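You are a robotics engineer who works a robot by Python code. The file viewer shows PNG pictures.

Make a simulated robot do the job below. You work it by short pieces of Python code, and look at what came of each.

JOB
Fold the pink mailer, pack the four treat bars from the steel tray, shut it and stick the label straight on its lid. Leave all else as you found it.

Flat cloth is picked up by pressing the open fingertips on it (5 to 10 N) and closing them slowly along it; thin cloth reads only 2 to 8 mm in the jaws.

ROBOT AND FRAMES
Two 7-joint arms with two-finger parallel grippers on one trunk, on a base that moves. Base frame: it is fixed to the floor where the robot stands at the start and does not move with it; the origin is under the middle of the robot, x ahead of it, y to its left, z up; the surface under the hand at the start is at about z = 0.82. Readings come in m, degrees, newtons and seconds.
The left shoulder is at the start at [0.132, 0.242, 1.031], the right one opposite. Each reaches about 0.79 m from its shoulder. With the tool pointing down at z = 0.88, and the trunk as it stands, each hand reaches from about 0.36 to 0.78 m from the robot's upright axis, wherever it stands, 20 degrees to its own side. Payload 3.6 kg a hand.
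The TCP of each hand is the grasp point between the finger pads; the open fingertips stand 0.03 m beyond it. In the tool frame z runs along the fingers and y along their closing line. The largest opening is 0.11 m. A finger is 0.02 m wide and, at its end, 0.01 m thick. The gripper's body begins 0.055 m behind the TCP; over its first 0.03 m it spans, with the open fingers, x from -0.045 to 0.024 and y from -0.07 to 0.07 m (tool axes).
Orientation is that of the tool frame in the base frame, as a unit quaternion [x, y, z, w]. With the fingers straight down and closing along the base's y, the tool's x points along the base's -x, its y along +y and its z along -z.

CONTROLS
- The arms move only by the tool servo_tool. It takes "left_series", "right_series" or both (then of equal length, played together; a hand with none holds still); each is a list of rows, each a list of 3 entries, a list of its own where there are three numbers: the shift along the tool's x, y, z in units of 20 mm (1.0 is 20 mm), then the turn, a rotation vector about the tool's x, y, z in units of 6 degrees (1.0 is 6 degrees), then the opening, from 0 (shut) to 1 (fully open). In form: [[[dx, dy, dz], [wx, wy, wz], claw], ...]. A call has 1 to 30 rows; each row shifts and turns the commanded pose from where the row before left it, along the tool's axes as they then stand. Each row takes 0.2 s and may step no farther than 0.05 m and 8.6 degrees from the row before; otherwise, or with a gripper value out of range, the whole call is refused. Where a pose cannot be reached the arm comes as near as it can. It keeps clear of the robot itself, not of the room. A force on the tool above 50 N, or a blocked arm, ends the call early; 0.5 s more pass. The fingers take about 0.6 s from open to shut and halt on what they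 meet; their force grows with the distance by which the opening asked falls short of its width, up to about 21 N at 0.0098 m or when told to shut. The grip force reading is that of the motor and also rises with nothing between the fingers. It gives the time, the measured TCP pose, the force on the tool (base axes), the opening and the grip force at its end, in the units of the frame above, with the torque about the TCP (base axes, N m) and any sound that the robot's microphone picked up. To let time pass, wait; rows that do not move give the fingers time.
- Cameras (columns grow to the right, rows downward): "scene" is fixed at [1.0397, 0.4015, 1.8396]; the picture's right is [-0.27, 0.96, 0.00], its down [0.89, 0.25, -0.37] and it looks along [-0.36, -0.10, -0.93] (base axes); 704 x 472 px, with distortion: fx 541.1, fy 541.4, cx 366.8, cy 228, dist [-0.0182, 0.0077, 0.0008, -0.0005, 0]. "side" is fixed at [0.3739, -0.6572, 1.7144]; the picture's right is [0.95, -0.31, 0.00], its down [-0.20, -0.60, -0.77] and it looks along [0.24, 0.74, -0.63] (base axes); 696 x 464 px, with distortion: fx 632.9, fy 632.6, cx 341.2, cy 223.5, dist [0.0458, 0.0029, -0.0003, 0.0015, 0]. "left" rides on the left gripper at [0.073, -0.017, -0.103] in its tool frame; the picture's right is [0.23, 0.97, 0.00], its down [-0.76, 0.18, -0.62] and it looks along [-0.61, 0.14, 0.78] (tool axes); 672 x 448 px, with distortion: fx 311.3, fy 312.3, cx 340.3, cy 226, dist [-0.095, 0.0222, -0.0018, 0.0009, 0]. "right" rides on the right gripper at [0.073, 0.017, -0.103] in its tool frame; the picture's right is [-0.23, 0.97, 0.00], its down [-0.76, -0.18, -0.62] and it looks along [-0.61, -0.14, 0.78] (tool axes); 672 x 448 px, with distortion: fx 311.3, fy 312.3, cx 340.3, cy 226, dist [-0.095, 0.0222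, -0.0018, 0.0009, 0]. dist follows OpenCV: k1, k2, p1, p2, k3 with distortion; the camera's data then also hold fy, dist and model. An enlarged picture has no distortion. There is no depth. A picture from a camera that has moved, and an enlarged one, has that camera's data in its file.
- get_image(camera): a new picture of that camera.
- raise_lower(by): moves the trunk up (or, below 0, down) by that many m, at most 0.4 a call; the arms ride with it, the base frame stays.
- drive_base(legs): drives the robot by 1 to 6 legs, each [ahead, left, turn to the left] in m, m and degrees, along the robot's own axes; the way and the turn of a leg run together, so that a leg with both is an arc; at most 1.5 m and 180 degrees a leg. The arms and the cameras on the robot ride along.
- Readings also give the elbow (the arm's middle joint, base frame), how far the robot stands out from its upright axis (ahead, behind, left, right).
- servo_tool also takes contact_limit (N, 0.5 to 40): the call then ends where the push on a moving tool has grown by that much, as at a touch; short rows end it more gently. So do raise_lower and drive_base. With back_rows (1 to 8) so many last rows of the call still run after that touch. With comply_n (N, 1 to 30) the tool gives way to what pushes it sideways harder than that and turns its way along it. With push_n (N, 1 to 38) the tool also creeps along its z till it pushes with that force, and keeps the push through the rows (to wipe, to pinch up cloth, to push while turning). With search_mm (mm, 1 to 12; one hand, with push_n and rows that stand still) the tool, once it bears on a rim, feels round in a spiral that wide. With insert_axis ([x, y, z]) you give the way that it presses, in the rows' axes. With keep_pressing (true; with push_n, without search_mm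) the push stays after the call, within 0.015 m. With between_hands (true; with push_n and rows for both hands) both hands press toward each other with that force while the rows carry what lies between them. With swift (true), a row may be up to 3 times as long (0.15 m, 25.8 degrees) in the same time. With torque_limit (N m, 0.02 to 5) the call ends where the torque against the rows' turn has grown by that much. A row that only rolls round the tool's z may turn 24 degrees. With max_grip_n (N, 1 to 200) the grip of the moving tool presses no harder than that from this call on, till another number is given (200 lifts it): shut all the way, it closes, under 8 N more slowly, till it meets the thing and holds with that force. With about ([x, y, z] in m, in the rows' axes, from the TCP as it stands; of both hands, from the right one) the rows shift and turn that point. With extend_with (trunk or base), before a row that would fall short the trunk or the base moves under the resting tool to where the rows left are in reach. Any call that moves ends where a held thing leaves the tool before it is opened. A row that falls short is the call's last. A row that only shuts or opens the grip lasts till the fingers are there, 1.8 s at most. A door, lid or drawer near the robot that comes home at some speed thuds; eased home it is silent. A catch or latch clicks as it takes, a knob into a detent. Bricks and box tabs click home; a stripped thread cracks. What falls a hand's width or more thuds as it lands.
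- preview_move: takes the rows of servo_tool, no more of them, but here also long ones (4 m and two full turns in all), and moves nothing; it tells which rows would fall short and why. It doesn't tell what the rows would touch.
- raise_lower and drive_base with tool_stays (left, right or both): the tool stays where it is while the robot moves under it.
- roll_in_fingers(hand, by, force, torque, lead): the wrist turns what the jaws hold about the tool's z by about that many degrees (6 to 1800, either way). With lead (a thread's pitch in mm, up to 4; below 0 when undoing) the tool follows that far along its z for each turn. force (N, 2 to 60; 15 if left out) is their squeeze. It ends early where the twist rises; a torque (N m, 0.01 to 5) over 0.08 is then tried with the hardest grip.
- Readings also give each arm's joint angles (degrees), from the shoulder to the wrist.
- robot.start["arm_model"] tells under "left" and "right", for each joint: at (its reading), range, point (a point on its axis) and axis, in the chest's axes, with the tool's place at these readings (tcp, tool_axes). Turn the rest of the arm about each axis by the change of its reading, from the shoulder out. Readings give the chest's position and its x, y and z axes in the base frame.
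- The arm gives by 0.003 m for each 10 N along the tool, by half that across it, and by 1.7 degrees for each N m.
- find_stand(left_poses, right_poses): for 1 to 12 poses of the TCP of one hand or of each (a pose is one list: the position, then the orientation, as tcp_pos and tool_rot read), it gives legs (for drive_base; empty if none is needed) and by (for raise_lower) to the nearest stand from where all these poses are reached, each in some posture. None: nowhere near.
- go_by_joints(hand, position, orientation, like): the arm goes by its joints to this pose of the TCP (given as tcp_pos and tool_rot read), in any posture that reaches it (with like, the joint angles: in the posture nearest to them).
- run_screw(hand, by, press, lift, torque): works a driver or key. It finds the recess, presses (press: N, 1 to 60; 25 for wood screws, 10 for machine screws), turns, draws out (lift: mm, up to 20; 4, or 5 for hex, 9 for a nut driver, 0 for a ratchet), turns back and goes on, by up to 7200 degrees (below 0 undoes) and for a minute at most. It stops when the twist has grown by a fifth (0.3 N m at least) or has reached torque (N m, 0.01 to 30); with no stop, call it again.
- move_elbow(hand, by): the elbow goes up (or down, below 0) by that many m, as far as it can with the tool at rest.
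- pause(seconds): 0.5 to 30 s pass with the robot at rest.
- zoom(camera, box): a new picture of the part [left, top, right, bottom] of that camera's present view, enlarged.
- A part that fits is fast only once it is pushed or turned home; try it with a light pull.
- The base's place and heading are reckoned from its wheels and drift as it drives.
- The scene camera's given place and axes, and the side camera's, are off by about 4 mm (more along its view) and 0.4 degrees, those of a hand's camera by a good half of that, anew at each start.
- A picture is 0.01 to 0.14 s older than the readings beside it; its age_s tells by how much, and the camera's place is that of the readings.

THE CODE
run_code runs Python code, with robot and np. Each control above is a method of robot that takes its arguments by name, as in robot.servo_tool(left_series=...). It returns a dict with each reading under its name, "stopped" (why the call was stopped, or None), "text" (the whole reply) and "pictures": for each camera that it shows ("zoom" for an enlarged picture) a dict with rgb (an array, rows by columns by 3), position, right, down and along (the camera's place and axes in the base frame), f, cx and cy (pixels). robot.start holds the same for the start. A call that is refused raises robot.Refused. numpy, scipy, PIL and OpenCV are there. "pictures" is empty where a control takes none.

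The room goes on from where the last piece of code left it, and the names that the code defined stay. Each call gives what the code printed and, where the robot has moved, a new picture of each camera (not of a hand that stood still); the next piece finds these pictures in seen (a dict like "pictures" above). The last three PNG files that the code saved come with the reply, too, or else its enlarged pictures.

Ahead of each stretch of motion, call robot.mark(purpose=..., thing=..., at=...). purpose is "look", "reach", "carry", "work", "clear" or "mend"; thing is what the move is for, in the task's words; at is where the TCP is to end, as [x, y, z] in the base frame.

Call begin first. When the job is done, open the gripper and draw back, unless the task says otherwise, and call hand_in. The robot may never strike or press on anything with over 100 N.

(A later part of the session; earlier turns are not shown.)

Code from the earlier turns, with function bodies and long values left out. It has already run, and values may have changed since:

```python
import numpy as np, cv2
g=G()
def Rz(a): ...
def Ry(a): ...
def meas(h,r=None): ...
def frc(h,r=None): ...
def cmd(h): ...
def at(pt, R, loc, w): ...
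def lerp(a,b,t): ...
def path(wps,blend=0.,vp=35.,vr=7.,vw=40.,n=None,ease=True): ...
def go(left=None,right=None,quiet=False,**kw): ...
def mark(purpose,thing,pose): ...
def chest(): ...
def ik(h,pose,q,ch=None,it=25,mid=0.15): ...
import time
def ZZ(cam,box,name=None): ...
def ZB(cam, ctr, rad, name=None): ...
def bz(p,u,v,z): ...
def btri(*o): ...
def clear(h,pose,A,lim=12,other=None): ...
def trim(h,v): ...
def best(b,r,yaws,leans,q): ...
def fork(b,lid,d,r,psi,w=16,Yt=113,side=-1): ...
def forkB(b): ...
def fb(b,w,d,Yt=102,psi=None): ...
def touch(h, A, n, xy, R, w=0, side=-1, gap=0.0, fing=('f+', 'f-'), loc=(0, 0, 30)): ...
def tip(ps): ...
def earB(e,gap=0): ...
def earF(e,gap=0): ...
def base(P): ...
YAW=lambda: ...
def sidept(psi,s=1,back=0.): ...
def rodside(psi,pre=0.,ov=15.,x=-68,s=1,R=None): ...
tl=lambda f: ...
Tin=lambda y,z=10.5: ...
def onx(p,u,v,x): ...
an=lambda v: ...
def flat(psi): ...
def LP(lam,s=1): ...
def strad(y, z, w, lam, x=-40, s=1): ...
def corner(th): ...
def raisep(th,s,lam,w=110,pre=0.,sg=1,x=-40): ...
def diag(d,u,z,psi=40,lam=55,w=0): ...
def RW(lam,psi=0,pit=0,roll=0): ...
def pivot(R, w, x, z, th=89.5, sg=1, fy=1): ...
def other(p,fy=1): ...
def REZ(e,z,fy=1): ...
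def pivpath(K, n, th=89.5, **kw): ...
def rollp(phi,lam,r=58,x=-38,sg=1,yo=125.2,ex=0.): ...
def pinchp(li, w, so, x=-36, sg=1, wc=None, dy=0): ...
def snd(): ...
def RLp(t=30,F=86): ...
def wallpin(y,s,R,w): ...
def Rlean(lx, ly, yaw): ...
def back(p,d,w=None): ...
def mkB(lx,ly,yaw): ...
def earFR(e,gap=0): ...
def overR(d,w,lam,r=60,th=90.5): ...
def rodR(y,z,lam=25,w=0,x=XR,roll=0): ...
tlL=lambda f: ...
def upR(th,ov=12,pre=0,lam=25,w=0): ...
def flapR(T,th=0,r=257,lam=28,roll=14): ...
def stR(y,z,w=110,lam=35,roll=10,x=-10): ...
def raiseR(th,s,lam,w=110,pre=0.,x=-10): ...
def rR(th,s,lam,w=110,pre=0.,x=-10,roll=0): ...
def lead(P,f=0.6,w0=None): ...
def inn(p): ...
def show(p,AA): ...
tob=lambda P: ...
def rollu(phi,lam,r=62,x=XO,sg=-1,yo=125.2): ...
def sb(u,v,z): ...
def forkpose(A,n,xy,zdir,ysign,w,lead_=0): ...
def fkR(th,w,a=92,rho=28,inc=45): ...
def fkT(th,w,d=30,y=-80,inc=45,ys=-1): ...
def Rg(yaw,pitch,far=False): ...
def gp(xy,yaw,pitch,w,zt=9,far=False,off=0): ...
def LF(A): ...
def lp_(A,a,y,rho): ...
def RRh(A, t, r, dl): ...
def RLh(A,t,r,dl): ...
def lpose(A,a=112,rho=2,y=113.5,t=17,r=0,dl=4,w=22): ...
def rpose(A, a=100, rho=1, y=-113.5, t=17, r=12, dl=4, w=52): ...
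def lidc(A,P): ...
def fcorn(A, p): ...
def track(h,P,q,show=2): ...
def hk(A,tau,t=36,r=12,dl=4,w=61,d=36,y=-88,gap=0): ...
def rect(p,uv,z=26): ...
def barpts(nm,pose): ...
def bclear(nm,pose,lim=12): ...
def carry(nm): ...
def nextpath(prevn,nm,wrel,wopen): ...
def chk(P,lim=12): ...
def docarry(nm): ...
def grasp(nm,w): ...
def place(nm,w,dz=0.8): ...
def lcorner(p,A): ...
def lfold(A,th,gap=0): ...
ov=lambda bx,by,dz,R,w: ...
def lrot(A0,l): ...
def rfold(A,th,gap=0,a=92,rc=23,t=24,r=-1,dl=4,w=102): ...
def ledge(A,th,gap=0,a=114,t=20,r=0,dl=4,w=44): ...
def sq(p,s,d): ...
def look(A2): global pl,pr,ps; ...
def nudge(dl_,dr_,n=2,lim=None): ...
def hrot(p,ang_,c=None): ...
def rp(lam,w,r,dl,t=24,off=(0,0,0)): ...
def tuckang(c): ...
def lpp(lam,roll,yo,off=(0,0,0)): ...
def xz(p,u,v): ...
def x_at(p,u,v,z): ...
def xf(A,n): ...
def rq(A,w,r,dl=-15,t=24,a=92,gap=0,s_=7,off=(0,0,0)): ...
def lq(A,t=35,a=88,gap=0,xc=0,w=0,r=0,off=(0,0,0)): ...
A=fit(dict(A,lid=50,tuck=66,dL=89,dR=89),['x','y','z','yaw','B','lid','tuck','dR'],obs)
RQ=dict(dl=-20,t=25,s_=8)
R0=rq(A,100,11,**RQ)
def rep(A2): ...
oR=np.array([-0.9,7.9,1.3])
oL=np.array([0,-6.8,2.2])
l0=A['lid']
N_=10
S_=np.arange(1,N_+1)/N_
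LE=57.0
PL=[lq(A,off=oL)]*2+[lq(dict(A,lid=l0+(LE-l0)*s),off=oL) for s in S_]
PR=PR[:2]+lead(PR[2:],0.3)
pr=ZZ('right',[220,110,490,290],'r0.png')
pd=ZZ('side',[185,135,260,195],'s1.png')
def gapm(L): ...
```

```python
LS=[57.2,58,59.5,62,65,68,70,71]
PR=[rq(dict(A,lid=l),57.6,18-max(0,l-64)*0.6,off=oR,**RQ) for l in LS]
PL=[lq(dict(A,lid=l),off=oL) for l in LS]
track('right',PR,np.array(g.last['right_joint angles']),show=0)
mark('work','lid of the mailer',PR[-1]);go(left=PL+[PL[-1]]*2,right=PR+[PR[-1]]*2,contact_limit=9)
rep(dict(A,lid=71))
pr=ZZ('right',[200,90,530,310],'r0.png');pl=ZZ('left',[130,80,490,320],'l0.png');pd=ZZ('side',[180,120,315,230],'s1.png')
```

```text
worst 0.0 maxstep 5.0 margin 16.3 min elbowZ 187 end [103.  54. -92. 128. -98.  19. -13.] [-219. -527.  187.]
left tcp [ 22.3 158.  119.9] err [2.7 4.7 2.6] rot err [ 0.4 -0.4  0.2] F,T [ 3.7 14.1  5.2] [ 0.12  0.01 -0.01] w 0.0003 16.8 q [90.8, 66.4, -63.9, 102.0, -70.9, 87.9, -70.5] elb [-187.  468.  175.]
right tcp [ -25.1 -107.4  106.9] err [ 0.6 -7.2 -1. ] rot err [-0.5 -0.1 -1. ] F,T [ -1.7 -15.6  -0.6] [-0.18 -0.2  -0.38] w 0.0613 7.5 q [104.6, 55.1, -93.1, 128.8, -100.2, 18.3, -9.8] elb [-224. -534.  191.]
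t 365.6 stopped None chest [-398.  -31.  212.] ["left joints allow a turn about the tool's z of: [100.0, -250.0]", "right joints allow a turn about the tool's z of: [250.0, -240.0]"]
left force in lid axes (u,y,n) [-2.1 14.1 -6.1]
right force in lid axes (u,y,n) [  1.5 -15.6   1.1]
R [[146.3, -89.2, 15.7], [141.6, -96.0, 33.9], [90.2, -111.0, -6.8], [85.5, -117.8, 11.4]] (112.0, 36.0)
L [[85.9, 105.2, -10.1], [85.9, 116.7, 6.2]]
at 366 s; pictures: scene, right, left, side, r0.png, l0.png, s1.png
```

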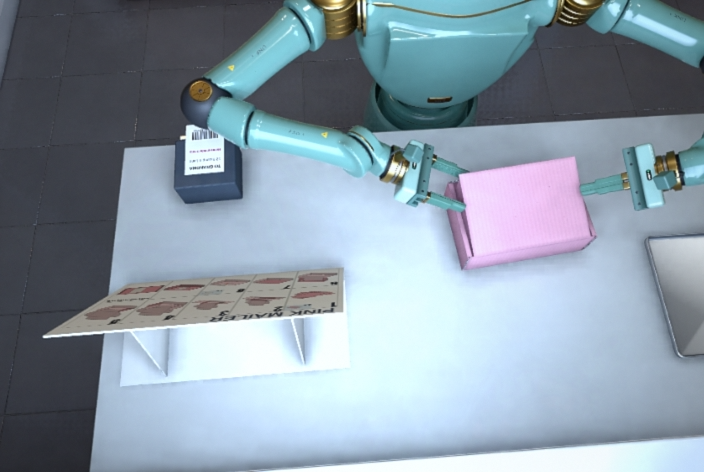

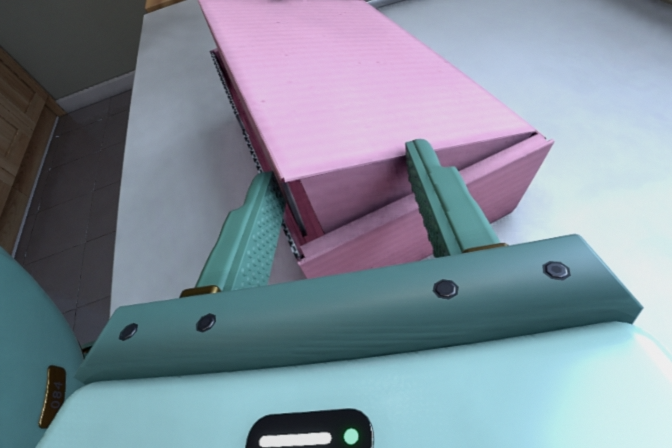

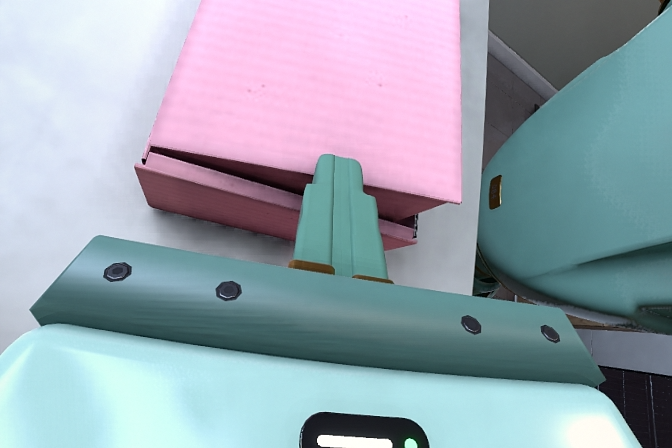

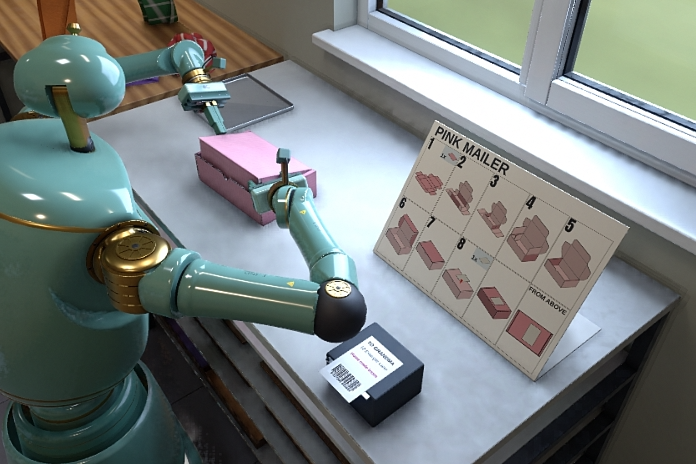

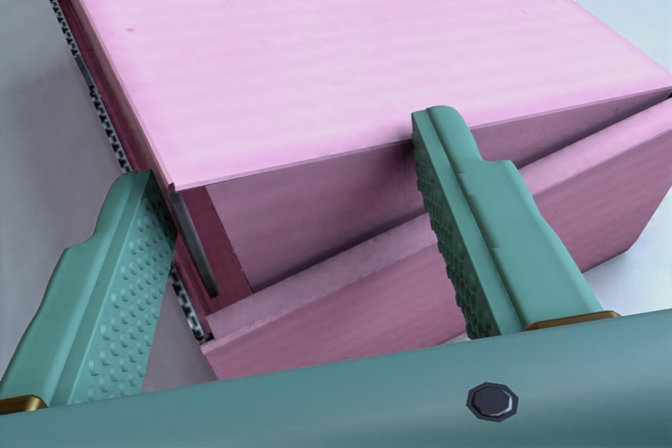

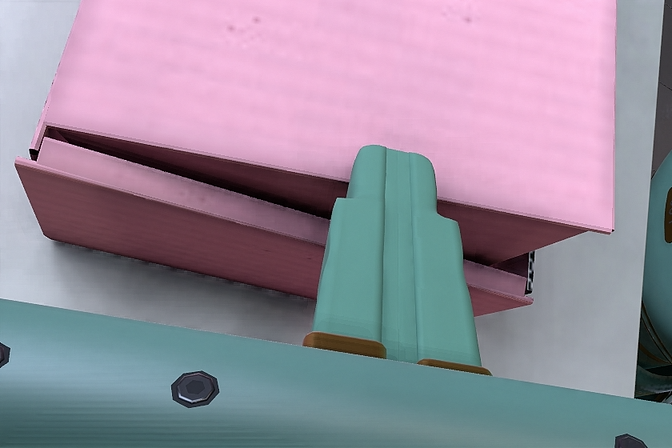

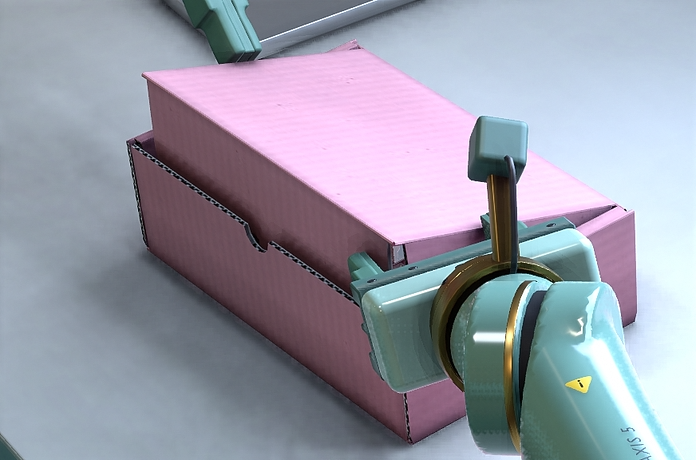

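```python
K=[(71.5,61,12),(72.5,64.5,10),(74,68,7.5),(75.3,71.2,5.5),(76,71.2,4)]
PR=[rq(dict(A,lid=l),w,r_,off=oR,**RQ) for l,w,r_ in K]
PL=[lq(dict(A,lid=l),off=oL+[0,0,-0.4]) for l,w,r_ in K]
for (l,w,r_) in K: print({k:v for k,v in clear('right',rq(dict(A,lid=l),w,r_,**RQ),dict(A,lid=l,tuck=100),9).items() if k[3:] not in('lid','dR')})
track('right',PR,np.array(g.last['right_joint angles']),show=0)
go(left=PL+[PL[-1]]*2,right=PR+[PR[-1]]*2,contact_limit=9)
rep(dict(A,lid=76))
pr=ZZ('right',[200,90,530,310],'r0.png');pd=ZZ('side',[180,120,315,230],'s1.png')
```

```text
{'f-:tuck': -1.5}
{'f-:tuck': 0.2}
{'f-:F': 8.7, 'f-:tuck': 3.3}
{'f+:sR': 8.3, 'f+:iR': 8.3, 'f-:F': 7.9, 'f-:tuck': 5.9}
{'f+:oR': 8.0, 'f+:sR': 7.2, 'f+:iR': 7.2, 'f-:F': 7.7, 'f-:tuck': 5.5}
  worst 0.0 maxstep 4.9 margin 13.1 min elbowZ 184 end [ 102.   53.  -91.  131. -115.   23.    7.] [-216. -525.  184.]
left tcp [ 22.5 156.7 119. ] err [0. 0. 0.] rot err [0. 0. 0.] F,T [0.1 0.  0.1] [0. 0. 0.] w 0.0003 16.5 q [90.7, 66.4, -63.8, 102.5, -71.2, 87.5, -70.1] elb [-189.  467.  174.]
right tcp [ -25.6 -105.5  107.3] err [0. 0. 0.] rot err [0. 0. 0.] F,T [-0.4  0.6  0.3] [ 0.01  0.   -0.03] w 0.0683 0.3 q [104.1, 54.9, -92.3, 129.4, -105.6, 19.5, -3.7] elb [-221. -530.  190.]
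t 366.7 stopped stopped in row 3 (right hand): the force on the tool changed by as much as was asked; the commanded pose now lies on the row's line, as far along as the tool got chest [-398.  -31.  212.] ["left joints allow a turn about the tool's z of: [100.0, -250.0]", "right joints allow a turn about the tool's z of: [240.0, -240.0]", "stopped in row 3 (right hand): the force on the tool changed by as much as was asked; the commanded pose now lies on the row's line, as far along as the tool got"]
left force in lid axes (u,y,n) [-0.1 -0.  -0.1]
right force in lid axes (u,y,n) [ 0.5  0.6 -0.2]
R [[150.0, -85.6, 3.0], [147.4, -92.4, 21.6], [86.0, -111.3, -15.2], [83.5, -118.1, 3.4]] (110.1, 22.5)
L [[84.3, 103.9, -16.6], [85.6, 115.5, -0.4]]
at 367 s; pictures: scene, right, side, r0.png, s1.png
```

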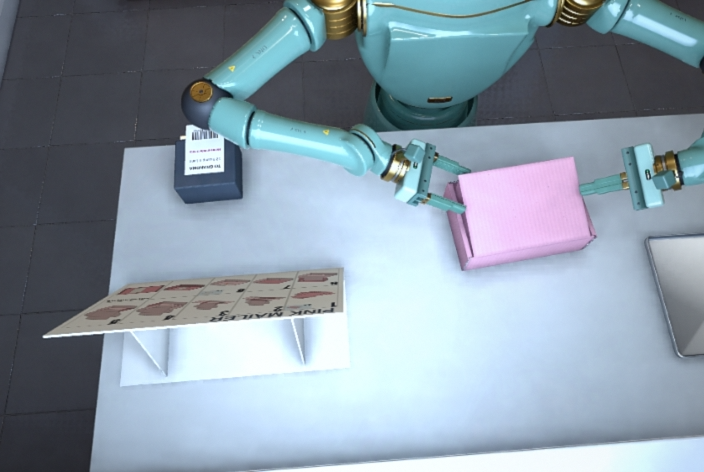

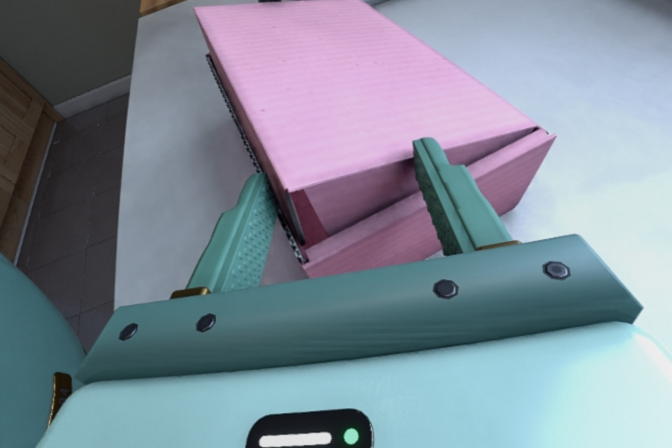

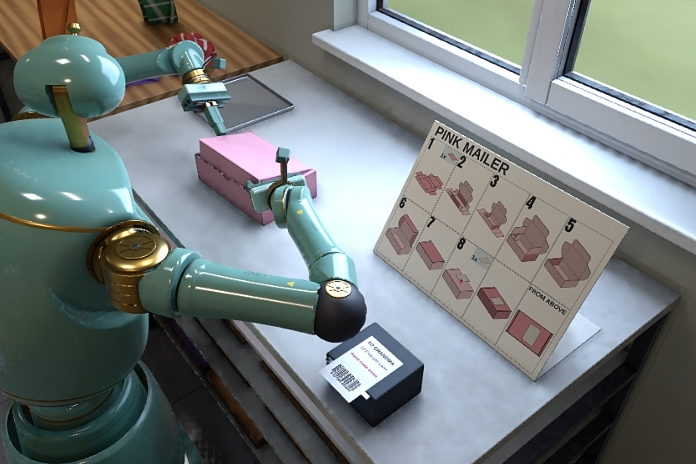

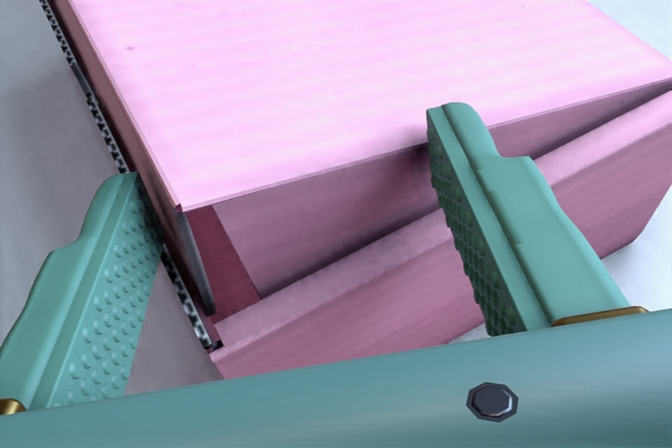

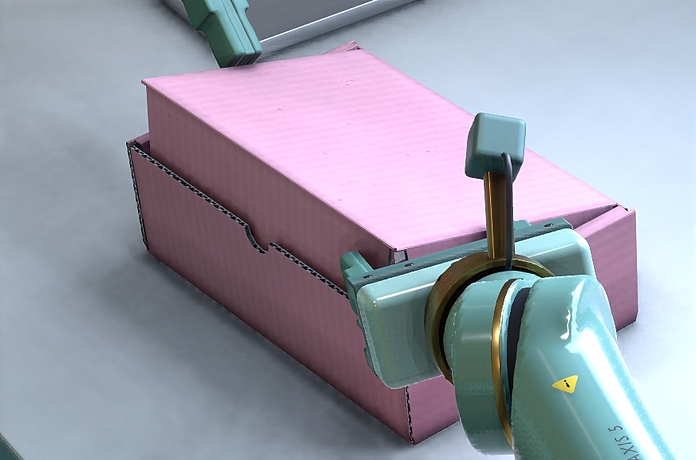

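```python
qd=ZZ('side',[310,315,440,430],'s1.png');qs=ZZ('scene',[160,110,260,210],'s0.png')
```

```text
at 367 s; pictures: s1.png, s0.png
```

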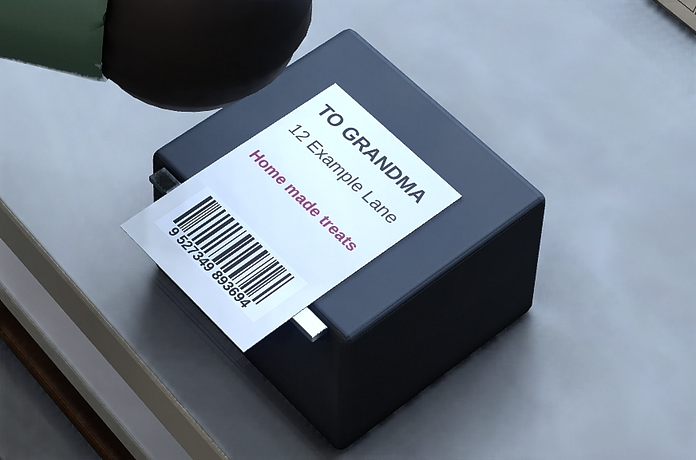

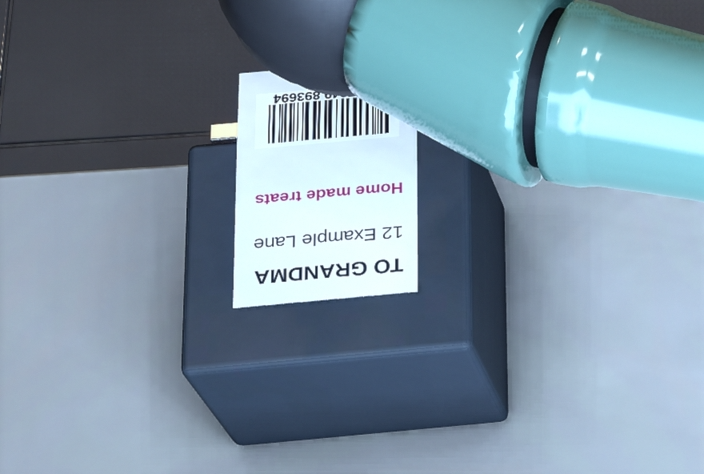

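```python
LB={}
for k,v in {'farL':[(qd,334,83),(qs,417,292)],'farR':[(qd,461,195),(qs,233,308)],'nearR':[(qd,245,352),(qs,239,73)],'barR_far':[(qd,327,326),(qs,211,138)],'barR_near':[(qd,311,338),(qs,211,124)],'prFR':[(qd,544,198),(qs,183,372)],'prFL':[(qd,349,29),(qs,472,346)],'prNR':[(qd,346,338),(qs,191,147)],'prFRb':[(qd,531,305),(qs,238,445)]}.items():
    LB[k],e=btri(*v);print(k,LB[k],e)
zl=np.mean([LB[k][2] for k in('farL','farR','nearR')]);LB['nearL']=bz(qd,120,225,LB['nearR'][2]);print(LB['nearL'])
for a_,b_ in(('farR','farL'),('nearR','nearL'),('nearR','farR'),('nearL','farL')):
    d=LB[b_]-LB[a_];print(a_,b_,np.linalg.norm(d).round(1),np.degrees(np.arctan2(d[1],d[0])).round(1),d[2].round(1))
```

```text
farL [-146.6 -532.1   76.6] [0.0007, 0.0007]
farR [-150.7 -607.9   77. ] [0.0004, 0.0004]
nearR [-264.9 -602.1   76.2] [0.0001, 0.0001]
barR_far [-234.1 -614.9   76.4] [0.0001, 0.0001]
barR_near [-241.8 -614.6   75.7] [0.0003, 0.0003]
prFR [-125.7 -630.1   74.3] [0.0003, 0.0003]
prFL [-119.  -512.6   73.5] [0.0002, 0.0002]
prNR [-231.9 -623.5   75.4] [0.0003, 0.0003]
prFRb [-124.9 -630.     2.9] [0.0, 0.0]
[-260.7 -525.6   76.2]
farR farL 75.9 86.9 -0.4
nearR nearL 76.6 86.9 0.0
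nearR farR 114.3 -2.9 0.8
nearL farL 114.3 -3.3 0.4
at 367 s; pictures: none, as the robot has not moved
```

```python
LC=np.array([-205.7,-566.9,76.4]);LYAW=-3.1
def lab(c,yaw,tilt=0): return np.array(c,float),Rz(yaw)@Ry(tilt)     # tilt>0: far end down
def lgrip(Lp,psi,side,w,inset=13,yo=0,dz=0):
    z=Rz(psi)@[1,0,0];y=np.array([0,0,side*1.]);R=Lp[1]@np.array([np.cross(y,z),y,z]).T
    return at(Lp[0]+Lp[1]@[-57+inset,yo,dz],R,(0,0,30),w)
L0_=lab(LC,LYAW)
ctr=np.array([A['x'],A['y'],78.3]);T_=8.5
L1_=lab(ctr+[0.6,0,57*np.sin(np.radians(T_))],0,T_)
print(g.AM['right']['range'])
qn=np.array(g.last['right_joint angles'])
for side in(1,-1):
  for psi in(0,15,30,45):
    G0=lgrip(L0_,psi,side,30);G1=lgrip(L1_,psi,side,0)
    print('== side',side,'psi',psi,'cam at',(G0[1][:,0]).round(1))
    mid=(np.array([-250,-330,190.]),lerp(cmd('right'),G0,0.5)[1],40)
    Pq=path([cmd('right'),back(cmd('right'),50),mid,back(G0,70),G0],blend=30)
    q=track('right',Pq,qn,show=0)
    Pq=path([G0,(G0[0]+[0,0,60],G0[1],0),(G1[0]+[0,0,50],G1[1],0),G1],blend=30)
    q=track('right',Pq,q,show=0)
```

```text
[[-66.0, 170.0], [-23.0, 147.0], [-147.0, 147.0], [2.0, 144.0], [-164.0, 164.0], [-164.0, 164.0], [-172.0, 172.0]]
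== side 1 psi 0 cam at [0.1 1.  0. ]
  worst 289.9 maxstep 16.2 margin 0.0 min elbowZ -10 end [ 152.  147. -104.  134.  -75.   62. -172.] [-593. -450.   31.]
  worst 977.4 maxstep 126.0 margin 0.0 min elbowZ -9 end [  64.   -7.  -82.  121.   18. -143. -154.] [-178. -227.   -7.]
== side 1 psi 15 cam at [-0.2  1.   0. ]
  worst 188.4 maxstep 17.0 margin 0.0 min elbowZ 15 end [ 152.  147. -104.  119.  -70.   77. -172.] [-593. -450.   31.]
  worst 994.8 maxstep 86.1 margin 0.0 min elbowZ 37 end [ -66.  147. -147.  144. -164. -139. -120.] [-171. -478.  255.]
== side 1 psi 30 cam at [-0.5  0.9  0. ]
  worst 154.5 maxstep 16.7 margin 0.0 min elbowZ -1 end [ 164.  147. -102.  106.  -82.  105. -172.] [-554. -454.   -0.]
  worst 927.3 maxstep 43.0 margin 0.0 min elbowZ 0 end [  51.  147. -132.  144.  -67.  -41. -169.] [-569. -447.  407.]
== side 1 psi 45 cam at [-0.7  0.7  0. ]
  worst 119.0 maxstep 17.7 margin 0.0 min elbowZ -4 end [ 168.  145. -107.   93.  -88.  126. -172.] [-537. -462.   -4.]
  worst 197.4 maxstep 36.8 margin 0.0 min elbowZ -11 end [ 102.   27. -105.  135.    5.  -70. -149.] [-125. -414.  165.]
== side -1 psi 0 cam at [-0.1 -1.   0. ]
  worst 169.1 maxstep 37.5 margin 0.0 min elbowZ 190 end [  40.  129. -108.  128.   46.   99. -121.] [-498. -527.  363.]
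  worst 849.5 maxstep 78.2 margin 0.0 min elbowZ 255 end [ -66.  147. -147.  144. -111.  124. -172.] [-171. -478.  255.]
== side -1 psi 15 cam at [ 0.2 -1.   0. ]
  worst 132.8 maxstep 26.0 margin 0.0 min elbowZ 196 end [  54.  129. -110.  116.   30.   92. -102.] [-534. -522.  344.]
  worst 982.7 maxstep 29.2 margin 0.0 min elbowZ 274 end [  47.  147. -131.  144.   72.   60. -172.] [-555. -448.  416.]
== side -1 psi 30 cam at [ 0.5 -0.9  0. ]
  worst 98.8 maxstep 21.0 margin 0.0 min elbowZ 196 end [  73.  128. -110.  104.    7.   91.  -80.] [-570. -522.  296.]
  worst 502.3 maxstep 71.8 margin 0.0 min elbowZ 240 end [ -61.  147.   54.  143.  121.  128. -172.] [-144. -448.  240.]
== side -1 psi 45 cam at [ 0.7 -0.7  0. ]
  worst 65.0 maxstep 17.1 margin 0.0 min elbowZ 196 end [  86.  122. -110.   93.  -15.  103.  -71.] [-564. -537.  252.]
  worst 223.6 maxstep 59.0 margin 0.0 min elbowZ 123 end [ 115.   22. -117.  135.    3.  -75.   48.] [-114. -394.  226.]
at 367 s; pictures: none, as the robot has not moved
```

```python
def sols2(h,pose,n=40,ch=None,seed=0):
    rs=np.random.RandomState(seed);rg=np.array(g.AM[h]['range']);out=[]
    for i in range(n):
        q0=np.array([rs.uniform(-30,165),rs.uniform(-10,130),rs.uniform(-130,60),rs.uniform(50,130),rs.uniform(-150,150),rs.choice([-1,1])*rs.uniform(30,140),rs.uniform(-150,150)])
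        q,e,a,J=ik(h,pose,q0,ch,it=30,mid=0.08)
        if e<1 and a<1: out.append((q,J,np.minimum(q-rg[:,0],rg[:,1]-q).min()))
    return out
t0=time.time()
for psi in(-20,0,15,30,45):
  for side in(-1,):
    for nm,G_ in(('pick',lgrip(L0_,psi,side,30)),('place',lgrip(L1_,psi,side,0))):
        S2=sols2('right',G_,24);S2.sort(key=lambda s:-s[2])
        print(psi,nm,len(S2))
        seenq=[]
        for q,J,m in S2:
            if any(np.abs(q-q2)[:6].max()<35 for q2 in seenq): continue
            seenq.append(q);print('     ',q.round(0),'m',round(m),'elbow',J[3].round(0),'wrist',J[5].round(0))
            if len(seenq)>=4: break
print(time.time()-t0)
```

```text
-20 pick 15
      [-53.   9.  60. 143. 161.  -7. 170.] m 1 elbow [-693. -319.   98.] wrist [-452. -478.   76.]
      [ -48.    6.   62.  143.  123.  -12. -151.] m 1 elbow [-683. -304.   70.] wrist [-452. -478.   76.]
      [ -11.  124.  -81.  143.   -3. -160.  149.] m 1 elbow [-349. -553.  336.] wrist [-452. -478.   76.]
      [   2.  124.  -88.  143.   49.  142. -160.] m 1 elbow [-385. -552.  348.] wrist [-452. -478.   76.]
-20 place 2
      [ 51. -21. -76. 103.  57. 147.  81.] m 2 elbow [-233. -149.  -27.] wrist [-225.   98.  124.]
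      [  48.  -22.  -75.  103.  -10. -142.   15.] m 1 elbow [-245. -145.  -33.] wrist [-225.   98.  124.]
0 pick 12
      [ -37.   10.   72.  128.  146.  -51. -147.] m 16 elbow [-651. -333.   26.] wrist [-469. -553.   76.]
      [   3.  125.  -91.  128.  -43. -135.  136.] m 16 elbow [-386. -549.  354.] wrist [-469. -553.   76.]
      [  -7.  125.  -86.  128.   29.  146. -154.] m 16 elbow [-361. -551.  345.] wrist [-469. -553.   76.]
      [  12.    5.   96.  128.  136. -112. -100.] m 16 elbow [-444. -324. -100.] wrist [-469. -553.   76.]
0 place 8
      [ 65.  -7. -83. 121.  85. 144.  94.] m 16 elbow [-174. -228.   -4.] wrist [-238.   23.  126.]
      [  54.   -9.  -77.  121.    0. -130.    9.] m 14 elbow [-216. -214.  -39.] wrist [-238.   23.  126.]
      [ 131.  -19. -116.  121.   96. -148.  108.] m 4 elbow [-122. -173.  304.] wrist [-238.   23.  126.]
      [ 16. -23. -61. 121.  91.  81.  96.] m 0 elbow [-385. -130.  -72.] wrist [-238.   23.  126.]
15 pick 14
      [  19.   14.   96.  116. -129.  139.  -10.] m 25 elbow [-414. -378.  -89.] wrist [-465. -610.   76.]
      [   0.  124.  -88.  116.  -53. -138.  144.] m 23 elbow [-381. -552.  347.] wrist [-465. -610.   76.]
      [  -6.  124.  -85.  116.   19.  145. -146.] m 19 elbow [-364. -553.  342.] wrist [-465. -610.   76.]
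      [   6.   14.   90.  116.  150. -117. -102.] m 14 elbow [-478. -368.  -83.] wrist [-465. -610.   76.]
15 place 10
      [ 69.   4. -83. 130. 112. 123. 114.] m 14 elbow [-158. -291.   11.] wrist [-230.  -34.  125.]
      [ 35.  -6. -63. 130. -12. -93. -28.] m 14 elbow [-299. -222.  -85.] wrist [-230.  -34.  125.]
      [  94.    4.  -99.  130.   42. -137.   54.] m 14 elbow [-101. -293.  124.] wrist [-230.  -34.  125.]
      [ 23. -13. -58. 130. 115.  80.  90.] m 10 elbow [-357. -182.  -90.] wrist [-230.  -34.  125.]
30 pick 13
      [  42.  123. -101.  104.  -96. -108.  146.] m 24 elbow [-491. -544.  336.] wrist [-446. -664.   76.]
      [   6.  121.  -86.  104.  -68. -134.  150.] m 22 elbow [-398. -556.  341.] wrist [-446. -664.   76.]
      [  61.  125. -107.  104.   11.   97.  -90.] m 22 elbow [-539. -533.  317.] wrist [-446. -664.   76.]
      [  12.   22.   89.  104. -122.  143.  -17.] m 21 elbow [-447. -414.  -70.] wrist [-446. -664.   76.]
30 place 13
      [ 49.   9. -64. 136. 138.  86. 110.] m 8 elbow [-238. -313.  -57.] wrist [-209.  -87.  121.]
      [ 34.   0. -54. 136.   6. -79. -41.] m 8 elbow [-302. -261.  -90.] wrist [-209.  -87.  121.]
      [  87.   17.  -93.  136.   18. -100.   26.] m 8 elbow [-125. -363.   92.] wrist [-209.  -87.  121.]
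      [ 124.    6. -121.  136.   32. -108.   70.] m 8 elbow [ -98. -306.  275.] wrist [-209.  -87.  121.]
45 pick 14
      [  39.  117.  -93.   93.   -2.  120. -103.] m 30 elbow [-470. -559.  316.] wrist [-413. -712.   76.]
      [  77.  121. -107.   93.  -11.  105.  -78.] m 26 elbow [-547. -543.  271.] wrist [-413. -711.   76.]
      [   2.  119.  -78.   93.   -4.  144. -131.] m 20 elbow [-387. -563.  324.] wrist [-413. -712.   76.]
      [-46.  45.  66.  93. -50. 103. -37.] m 20 elbow [-602. -494.  109.] wrist [-413. -711.   76.]
45 place 10
      [ 20. -13. -33. 135.  39. -75. -83.] m 9 elbow [-364. -192.  -94.] wrist [-174. -133.  116.]
      [ 56.  22. -63. 135.  18. -63. -25.] m 9 elbow [-218. -383.  -22.] wrist [-174. -133.  116.]
      [ 123.   18. -124.  135.    4.  -78.   58.] m 9 elbow [-111. -373.  265.] wrist [-174. -133.  116.]
      [ 124.   17. -125.  135.  139.   79. -164.] m 8 elbow [-111. -368.  274.] wrist [-174. -133.  116.]
6.048261880874634
at 367 s; pictures: none, as the robot has not moved
```

```python
def trk(h,P,q,ch):
    rg=np.array(g.AM[h]['range']);out=[]
    for p in P:
        q1,e,a,J=ik(h,p,q,ch,it=10);out.append((q1,e+3*a,J[3],np.abs(q1-q).max(),np.minimum(q1-rg[:,0],rg[:,1]-q1).min()));q=q1
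    return q,'err %.0f step %.0f marg %.0f elbZ %.0f q %s elb %s'%(max(o[1] for o in out),max(o[3] for o in out[1:]),min(o[4] for o in out),min(o[2][2] for o in out),q.round(0).tolist(),out[-1][2].round(0).tolist())
c_,CA_=chest()
for d3 in((0,0,150),(0,0,220),(0,0,300),(-150,0,0),(-220,0,0),(-150,-80,100)):
  ch=(c_+g.R@np.array(d3)/1000,CA_)
  for side,psi in((-1,0),(-1,20),(1,20),(-1,35)):
    G0=lgrip(L0_,psi,side,30);G1=lgrip(L1_,psi,side,0)
    s0=(cmd('right')[0]+d3+[0,-40,20],cmd('right')[1],60)
    mid=lerp(s0,back(G0,70),0.5);mid=(mid[0]+[0,0,60],mid[1],40)
    q,t1=trk('right',path([s0,mid,back(G0,70),G0],blend=30),qn,ch)
    q,t2=trk('right',path([G0,(G0[0]+[0,0,60],G0[1],0),(G1[0]+[0,0,50],G1[1],0),G1],blend=30),q,ch)
    print(d3,side,psi,'|',t1,'|',t2)
```

```text
(0, 0, 150) -1 0 | err 14 step 56 marg 0 elbZ 329 q [44.0, 97.0, -120.0, 108.0, 46.0, 114.0, -139.0] elb [-451.0, -583.0, 364.0] | err 212 step 12 marg 0 elbZ 44 q [21.0, -5.0, -66.0, 106.0, 87.0, 79.0, -172.0] elb [-372.0, -223.0, 49.0]
(0, 0, 150) -1 20 | err 0 step 32 marg 3 elbZ 333 q [50.0, 98.0, -122.0, 93.0, 28.0, 112.0, -123.0] elb [-452.0, -582.0, 362.0] | err 112 step 27 marg 0 elbZ 198 q [112.0, -19.0, -144.0, 116.0, 134.0, 130.0, -169.0] elb [-102.0, -184.0, 351.0]
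(0, 0, 150) 1 20 | err 192 step 18 marg 0 elbZ 161 q [157.0, 147.0, -120.0, 101.0, -76.0, 85.0, -172.0] elb [-572.0, -449.0, 161.0] | err 250 step 62 marg 0 elbZ 160 q [71.0, 12.0, -107.0, 116.0, -4.0, -103.0, -142.0] elb [-165.0, -334.0, 160.0]
(0, 0, 150) -1 35 | err 0 step 21 marg 7 elbZ 335 q [56.0, 95.0, -123.0, 81.0, 11.0, 117.0, -116.0] elb [-445.0, -584.0, 349.0] | err 34 step 18 marg 0 elbZ 249 q [107.0, -1.0, -142.0, 119.0, 121.0, 107.0, -167.0] elb [-90.0, -276.0, 326.0]
(0, 0, 220) -1 0 | err 0 step 73 marg 0 elbZ 352 q [40.0, 83.0, -121.0, 94.0, 46.0, 124.0, -144.0] elb [-421.0, -579.0, 361.0] | err 150 step 38 marg 0 elbZ 131 q [-15.0, -23.0, -29.0, 95.0, 34.0, 18.0, -172.0] elb [-523.0, -127.0, 177.0]
(0, 0, 220) -1 20 | err 0 step 35 marg 5 elbZ 350 q [43.0, 82.0, -123.0, 78.0, 30.0, 123.0, -131.0] elb [-417.0, -579.0, 358.0] | err 88 step 26 marg 0 elbZ 220 q [96.0, -14.0, -146.0, 104.0, 125.0, 126.0, -172.0] elb [-109.0, -207.0, 340.0]
(0, 0, 220) 1 20 | err 227 step 20 marg 0 elbZ 219 q [161.0, 147.0, -125.0, 89.0, -77.0, 87.0, -172.0] elb [-557.0, -450.0, 219.0] | err 538 step 60 marg 0 elbZ 222 q [72.0, 8.0, -119.0, 104.0, -6.0, -103.0, -128.0] elb [-161.0, -314.0, 231.0]
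(0, 0, 220) -1 35 | err 0 step 23 marg 8 elbZ 330 q [45.0, 79.0, -124.0, 65.0, 14.0, 130.0, -127.0] elb [-407.0, -576.0, 345.0] | err 26 step 13 marg 0 elbZ 265 q [90.0, 5.0, -138.0, 107.0, 113.0, 97.0, -168.0] elb [-114.0, -306.0, 309.0]
(0, 0, 300) -1 0 | err 0 step 50 marg 3 elbZ 320 q [-30.0, 37.0, 8.0, 73.0, 3.0, 70.0, -90.0] elb [-585.0, -447.0, 320.0] | err 64 step 13 marg 0 elbZ 234 q [-2.0, -23.0, -30.0, 76.0, 34.0, 35.0, -168.0] elb [-464.0, -132.0, 234.0]
(0, 0, 300) -1 20 | err 0 step 34 marg 6 elbZ 339 q [29.0, 65.0, -114.0, 54.0, 33.0, 130.0, -129.0] elb [-411.0, -544.0, 349.0] | err 60 step 18 marg 0 elbZ 243 q [76.0, -5.0, -139.0, 87.0, 114.0, 109.0, -172.0] elb [-150.0, -251.0, 321.0]
(0, 0, 300) 1 20 | err 276 step 23 marg 0 elbZ 280 q [169.0, 147.0, -129.0, 69.0, -81.0, 95.0, -172.0] elb [-526.0, -451.0, 280.0] | err 661 step 54 marg 0 elbZ 272 q [170.0, 147.0, -147.0, 144.0, -164.0, 46.0, -103.0] elb [-518.0, -446.0, 272.0]
(0, 0, 300) -1 35 | err 12 step 36 marg 0 elbZ 279 q [16.0, 59.0, -83.0, 31.0, 3.0, 132.0, -115.0] elb [-429.0, -523.0, 319.0] | err 19 step 15 marg 0 elbZ 246 q [57.0, 17.0, -107.0, 89.0, 98.0, 62.0, -166.0] elb [-226.0, -355.0, 261.0]
(-150, 0, 0) -1 0 | err 0 step 45 marg 1 elbZ 183 q [52.0, 118.0, -86.0, 127.0, 79.0, 63.0, -117.0] elb [-644.0, -555.0, 308.0] | err 180 step 44 marg 0 elbZ 137 q [127.0, -10.0, -121.0, 98.0, 164.0, 106.0, -172.0] elb [-254.0, -220.0, 286.0]
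(-150, 0, 0) -1 20 | err 0 step 21 marg 8 elbZ 186 q [70.0, 115.0, -94.0, 111.0, 39.0, 58.0, -78.0] elb [-663.0, -559.0, 271.0] | err 75 step 31 marg 0 elbZ 182 q [130.0, 0.0, -127.0, 107.0, 163.0, 82.0, -161.0] elb [-254.0, -278.0, 303.0]
(-150, 0, 0) 1 20 | err 8 step 14 marg 0 elbZ 2 q [161.0, 142.0, -125.0, 111.0, -66.0, 56.0, -172.0] elb [-696.0, -473.0, 13.0] | err 39 step 29 marg 0 elbZ 26 q [104.0, 12.0, -101.0, 107.0, 21.0, -83.0, -146.0] elb [-247.0, -337.0, 175.0]
(-150, 0, 0) -1 35 | err 0 step 15 marg 12 elbZ 188 q [73.0, 109.0, -93.0, 97.0, 13.0, 72.0, -64.0] elb [-641.0, -571.0, 249.0] | err 0 step 51 marg 1 elbZ 198 q [128.0, 9.0, -129.0, 108.0, 151.0, 62.0, -148.0] elb [-256.0, -328.0, 294.0]
(-220, 0, 0) -1 0 | err 0 step 45 marg 5 elbZ 179 q [41.0, 110.0, -66.0, 122.0, 92.0, 56.0, -121.0] elb [-669.0, -573.0, 285.0] | err 83 step 42 marg 0 elbZ 163 q [120.0, -9.0, -119.0, 83.0, 164.0, 90.0, -172.0] elb [-316.0, -227.0, 255.0]
(-220, 0, 0) -1 20 | err 0 step 18 marg 12 elbZ 184 q [66.0, 105.0, -84.0, 105.0, 44.0, 49.0, -75.0] elb [-689.0, -577.0, 246.0] | err 39 step 27 marg 0 elbZ 189 q [123.0, 1.0, -124.0, 91.0, 164.0, 66.0, -161.0] elb [-316.0, -285.0, 271.0]
(-220, 0, 0) 1 20 | err 3 step 15 marg 0 elbZ 24 q [168.0, 131.0, -138.0, 105.0, -59.0, 43.0, -172.0] elb [-723.0, -515.0, 34.0] | err 0 step 17 marg 3 elbZ 47 q [110.0, 8.0, -107.0, 91.0, 18.0, -67.0, -144.0] elb [-312.0, -316.0, 208.0]
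(-220, 0, 0) -1 35 | err 0 step 13 marg 14 elbZ 186 q [71.0, 99.0, -84.0, 90.0, 14.0, 65.0, -56.0] elb [-667.0, -583.0, 222.0] | err 0 step 38 marg 19 elbZ 3 q [64.0, 3.0, -46.0, 90.0, 27.0, -44.0, -54.0] elb [-385.0, -292.0, 3.0]
(-150, -80, 100) -1 0 | err 12 step 38 marg 0 elbZ 119 q [-32.0, 30.0, 28.0, 128.0, 6.0, 6.0, -59.0] elb [-752.0, -505.0, 119.0] | err 52 step 10 marg 0 elbZ -3 q [54.0, -21.0, -66.0, 71.0, -27.0, -82.0, 5.0] elb [-366.0, -233.0, 84.0]
(-150, -80, 100) -1 20 | err 0 step 28 marg 6 elbZ 278 q [47.0, 100.0, -92.0, 115.0, 53.0, 70.0, -114.0] elb [-595.0, -663.0, 330.0] | err 33 step 22 marg 0 elbZ 237 q [109.0, -13.0, -126.0, 85.0, 156.0, 84.0, -165.0] elb [-246.0, -287.0, 292.0]
(-150, -80, 100) 1 20 | err 77 step 21 marg 0 elbZ 92 q [161.0, 147.0, -140.0, 116.0, -70.0, 49.0, -172.0] elb [-702.0, -526.0, 92.0] | err 47 step 38 marg 0 elbZ 96 q [91.0, -4.0, -105.0, 86.0, 9.0, -80.0, -141.0] elb [-257.0, -329.0, 205.0]
(-150, -80, 100) -1 35 | err 0 step 18 marg 10 elbZ 281 q [60.0, 99.0, -98.0, 104.0, 29.0, 71.0, -92.0] elb [-596.0, -663.0, 317.0] | err 0 step 16 marg 0 elbZ 236 q [108.0, -4.0, -126.0, 88.0, 145.0, 65.0, -153.0] elb [-240.0, -335.0, 289.0]
at 367 s; pictures: none, as the robot has not moved
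```

```python
def trk2(h,P,q,ch):
    rg=np.array(g.AM[h]['range']);Q=[];E=[];er=0
    for p in P:
        q,e,a,J=ik(h,p,q,ch,it=8);Q.append(q);E.append(J[3]);er=max(er,e+3*a)
        if er>3: return None
    Q=np.array(Q);return Q,np.array(E),np.minimum(Q-rg[:,0],rg[:,1]-Q).min()
t0=time.time();RES=[]
for by in(120,180,240,300):
  ch=(c_+[0,0,by/1000],CA_)
  for psi in(15,25,35):
    for side in(1,-1):
      G0=lgrip(L0_,psi,side,30);G1=lgrip(L1_,psi,side,0)
      Pq=path([G0,(G0[0]+[15,0,60],G0[1],0),(G1[0]+[0,0,50],G1[1],0),G1],blend=30,vp=45)
      seenq=[]
      for q,J,m in sols2('right',G0,14,ch,seed=by+psi):
        if m<10 or any(np.abs(q-q2).max()<25 for q2 in seenq): continue
        seenq.append(q);o_=trk2('right',Pq,q,ch)
        if o_ is None: continue
        Q,E,mm=o_;ez=min([e[2] for e in E if e[0]>-330]+[999])
        RES.append((mm,by,psi,side,Q[0].round(0),Q[-1].round(0),E[0].round(0),E[-1].round(0),round(ez),np.abs(np.diff(Q,axis=0)).max().round(0),np.abs(Q[0]-qn).max().round(0)))
  if time.time()-t0>100: break
RES.sort(key=lambda r:-r[0])
for r_ in RES[:22]: print(round(r_[0]),*r_[1:])
```

```text
29 300 35 1 [  7.  66. -65.  45.   1. 121.  71.] [ 18.  10. -53.  89.  82.  14.  13.] [-446. -543.  354.] [-390. -307.  195.] 999 18.0 106.0
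25 300 25 1 [  36.   69. -120.   58.   28.  131.   50.] [  53.   13. -104.   88.  100.   74.    2.] [-402. -556.  370.] [-239. -332.  245.] 245 15.0 134.0
25 300 15 -1 [  14.   72.  -89.   68.  -69. -116.  132.] [ 38.   9. -88.  85. -47. -73.  32.] [-438. -559.  384.] [-299. -302.  212.] 212 14.0 136.0
25 300 35 1 [-12.  49.   1.  45. -42. 111.  96.] [  9.   2. -39.  89. -36.   3. 124.] [-501. -502.  316.] [-429. -262.  194.] 999 18.0 116.0
21 300 15 1 [  39.   70. -126.   68.   38.  130.   44.] [  51.    7. -105.   85.   99.   88.   -7.] [-399. -559.  378.] [-241. -300.  239.] 239 14.0 144.0
21 300 35 1 [  37.   65. -124.   45.   18.  140.   50.] [  57.   17. -107.   89.   98.   62.   14.] [-394. -546.  353.] [-227. -355.  260.] 260 18.0 123.0
16 240 35 1 [  52.   79. -131.   66.   15.  130.   53.] [  61.   21. -106.  103.  108.   65.    2.] [-402. -577.  368.] [-211. -375.  220.] 220 15.0 121.0
16 240 35 -1 [  21.   81.  -91.   66.  -84. -122.  145.] [ 41.  22. -82. 103. -48. -45.  16.] [-428. -576.  369.] [-290. -373.  171.] 171 13.0 149.0
16 240 35 -1 [  49.   79. -127.   66.  -73. -129.  147.] [  60.   21. -104.  103.  -38.  -63.   35.] [-405. -577.  368.] [-217. -376.  216.] 216 16.0 150.0
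15 240 35 1 [-33.  59.   6.  66. -20. 100.  96.] [  9.   4. -41. 103.  -3. -11. 101.] [-531. -533.  327.] [-432. -274.  134.] 999 14.0 137.0
14 240 25 1 [-29.  79. -34.  75.  19. 107.  67.] [ 15.   7. -54. 102. 109.  30. -29.] [-469. -572.  378.] [-408. -289.  133.] 999 23.0 133.0
14 240 25 1 [  2.  83. -73.  75.  23. 115.  59.] [ 28.  14. -70. 102. 105.  47. -20.] [-441. -577.  380.] [-346. -329.  143.] 999 12.0 129.0
14 240 25 -1 [  -4.   83.  -66.   75.  -83. -114.  135.] [ 27.  14. -68. 102. -51. -46.   3.] [-445. -577.  380.] [-351. -326.  142.] 999 14.0 139.0
14 240 25 1 [  36.   83. -112.   75.   25.  121.   54.] [ 50.  17. -95. 102. 105.  71. -12.] [-421. -579.  380.] [-252. -352.  183.] 183 12.0 131.0
14 240 25 -1 [  33.   83. -109.   75.  -73. -120.  137.] [ 48.  17. -93. 102. -37. -69.  25.] [-423. -579.  380.] [-258. -351.  179.] 179 12.0 140.0
13 300 25 1 [-22.  52.  -5.  58. -15.  96.  93.] [  1. -10. -31.  88.  -3.   4.  77.] [-527. -509.  341.] [-462. -201.  207.] 999 15.0 126.0
12 240 15 -1 [   8.   84.  -83.   83.  -70. -115.  128.] [ 33.  10. -78.  99. -44. -69.  14.] [-438. -579.  386.] [-322. -308.  145.] 145 11.0 134.0
12 240 15 1 [  46.   83. -126.   83.   35.  121.   47.] [  54.   10. -101.   99.  102.   92.  -19.] [-418. -580.  384.] [-231. -317.  188.] 188 12.0 141.0
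12 240 35 1 [  30.   81. -103.   66.  -81. -124.  -35.] [  54.   22.  -96.  103.  -42.  -57. -151.] [-421. -576.  369.] [-241. -379.  199.] 199 13.0 143.0
11 240 25 1 [  55.   81. -136.   75.  -65. -126.  -41.] [  58.   16. -105.  102.  -28.  -80. -144.] [-406. -579.  378.] [-216. -348.  205.] 205 17.0 146.0
10 300 15 1 [  43.   69. -132.   68.  -43. -133.  -39.] [  54.    7. -108.   85.  -26.  -91. -132.] [-392. -558.  376.] [-231. -298.  245.] 245 14.0 153.0
8 300 35 -1 [ -8.  38.  27.  45. -73. 117. -76.] [  2. -10. -25.  89. -95.  19. -18.] [-503. -469.  283.] [-456. -204.  205.] 999 18.0 119.0
at 367 s; pictures: none, as the robot has not moved
```

```python
A['lid']=73;A['tuck']=100
def ltop(A,a=122,y=62,gap=0,t=45):
    z=np.array([0,-np.cos(np.radians(t)),np.sin(np.radians(t))]);x=np.array([0,-np.sin(np.radians(t)),-np.cos(np.radians(t))])
    R=LF(A)[1]@np.array([x,np.cross(z,x),z]).T
    return at(lp_(A,a,y,-1.5-gap),R,(-10,0,30),0)
cl=cmd('left');cr=cmd('right');n_=LF(A)[1][:,2]
T0=ltop(A,gap=9)
PL1=path([cl,(cl[0]-n_*15+[0,-3,0],cl[1],0),T0,ltop(A,gap=3)],blend=8,vp=16)
RB=back(cr,62,40);RB=(RB[0]+[0,0,14],RB[1],40)
PR1=path([cr,back(cr,30,68),RB],blend=8,n=len(PL1))
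for p,q_ in zip(PL1,PR1): print(tip(p),clear('left',p,A,7),'|',clear('right',q_,A,7))
track('right',PR1,qn,show=0)
PL2=path([ltop(dict(A,lid=l)) for l in np.linspace(72,89,9)],vp=5.5)
print(tip(PL2[-1]),clear('left',PL2[-1],dict(A,lid=89),10));track('left',PL1+PL2,np.array(g.last['left_joint angles']),show=0)
```

```text
[ 20. 131. 110.] {'f+:lid': 3.0, 'f+:dL': 3.0, 'f-:lid': 2.8, 'f-:dL': 2.8} | {'f-:lid': 6.9, 'f-:tuck': -0.3}
[ 16. 121. 118.] {} | {'f-:lid': 6.5, 'f-:tuck': 4.0}
[  8. 109. 120.] {} | {}
[ -0.  98. 121.] {} | {}
[ -8.  86. 123.] {} | {}
[-14.  78. 123.] {} | {}
[-16.  77. 119.] {'f+:lid': 3.0, 'f-:lid': 3.0} | {}
  worst 0.0 maxstep 5.7 margin 10.4 min elbowZ 192 end [107.  67. -88. 134. -79.  25. -29.] [-282. -562.  203.]
[-23.  77.  82.] {'f+:lid': -0.0, 'f-:lid': -0.0}
  worst 0.0 maxstep 3.6 margin 20.0 min elbowZ 175 end [ 93.  66. -66. 124. -89.  73. -52.] [-185.  468.  178.]
at 367 s; pictures: none, as the robot has not moved
```

```python
mark('reach','lid of the mailer',PL1[-1]);go(left=PL1,right=PR1,quiet=True);print(g.last['stopped'])
if not g.last['stopped']:
    mark('work','lid of the mailer',PL2[-1]);go(left=PL2+[PL2[-1]]*2,contact_limit=10);snd()
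pd=ZZ('side',[180,120,330,240],'s1.png');ps=ZB('scene',(15,22,78),135,'s0.png')
```

```text
None
left tcp [-24.6  98.9 105.2] err [-1.5  0.3  1.6] rot err [-0.2  0.4 -0.3] F,T [ 0.6 -1.1  0.7] [-0.05 -0.04  0.  ] w 0.0003 16.1 q [92.2, 66.3, -64.4, 124.1, -88.3, 73.4, -52.4] elb [-185.  468.  177.]
right tcp [ -48.4 -160.4  143. ] err [-0.6 -0.9  0.8] rot err [0.  0.3 0.5] F,T [-0.9  0.7 -0.4] [0. 0. 0.] w 0.0406 0.1 q [105.5, 67.2, -86.4, 133.4, -78.7, 26.0, -29.9] elb [-281. -563.  202.]
t 371.2 stopped None chest [-398.  -31.  212.] ["left joints allow a turn about the tool's z of: [120.0, -220.0]"]
extra: []
at 371 s; pictures: scene, right, left, side, s1.png, s0.png
```

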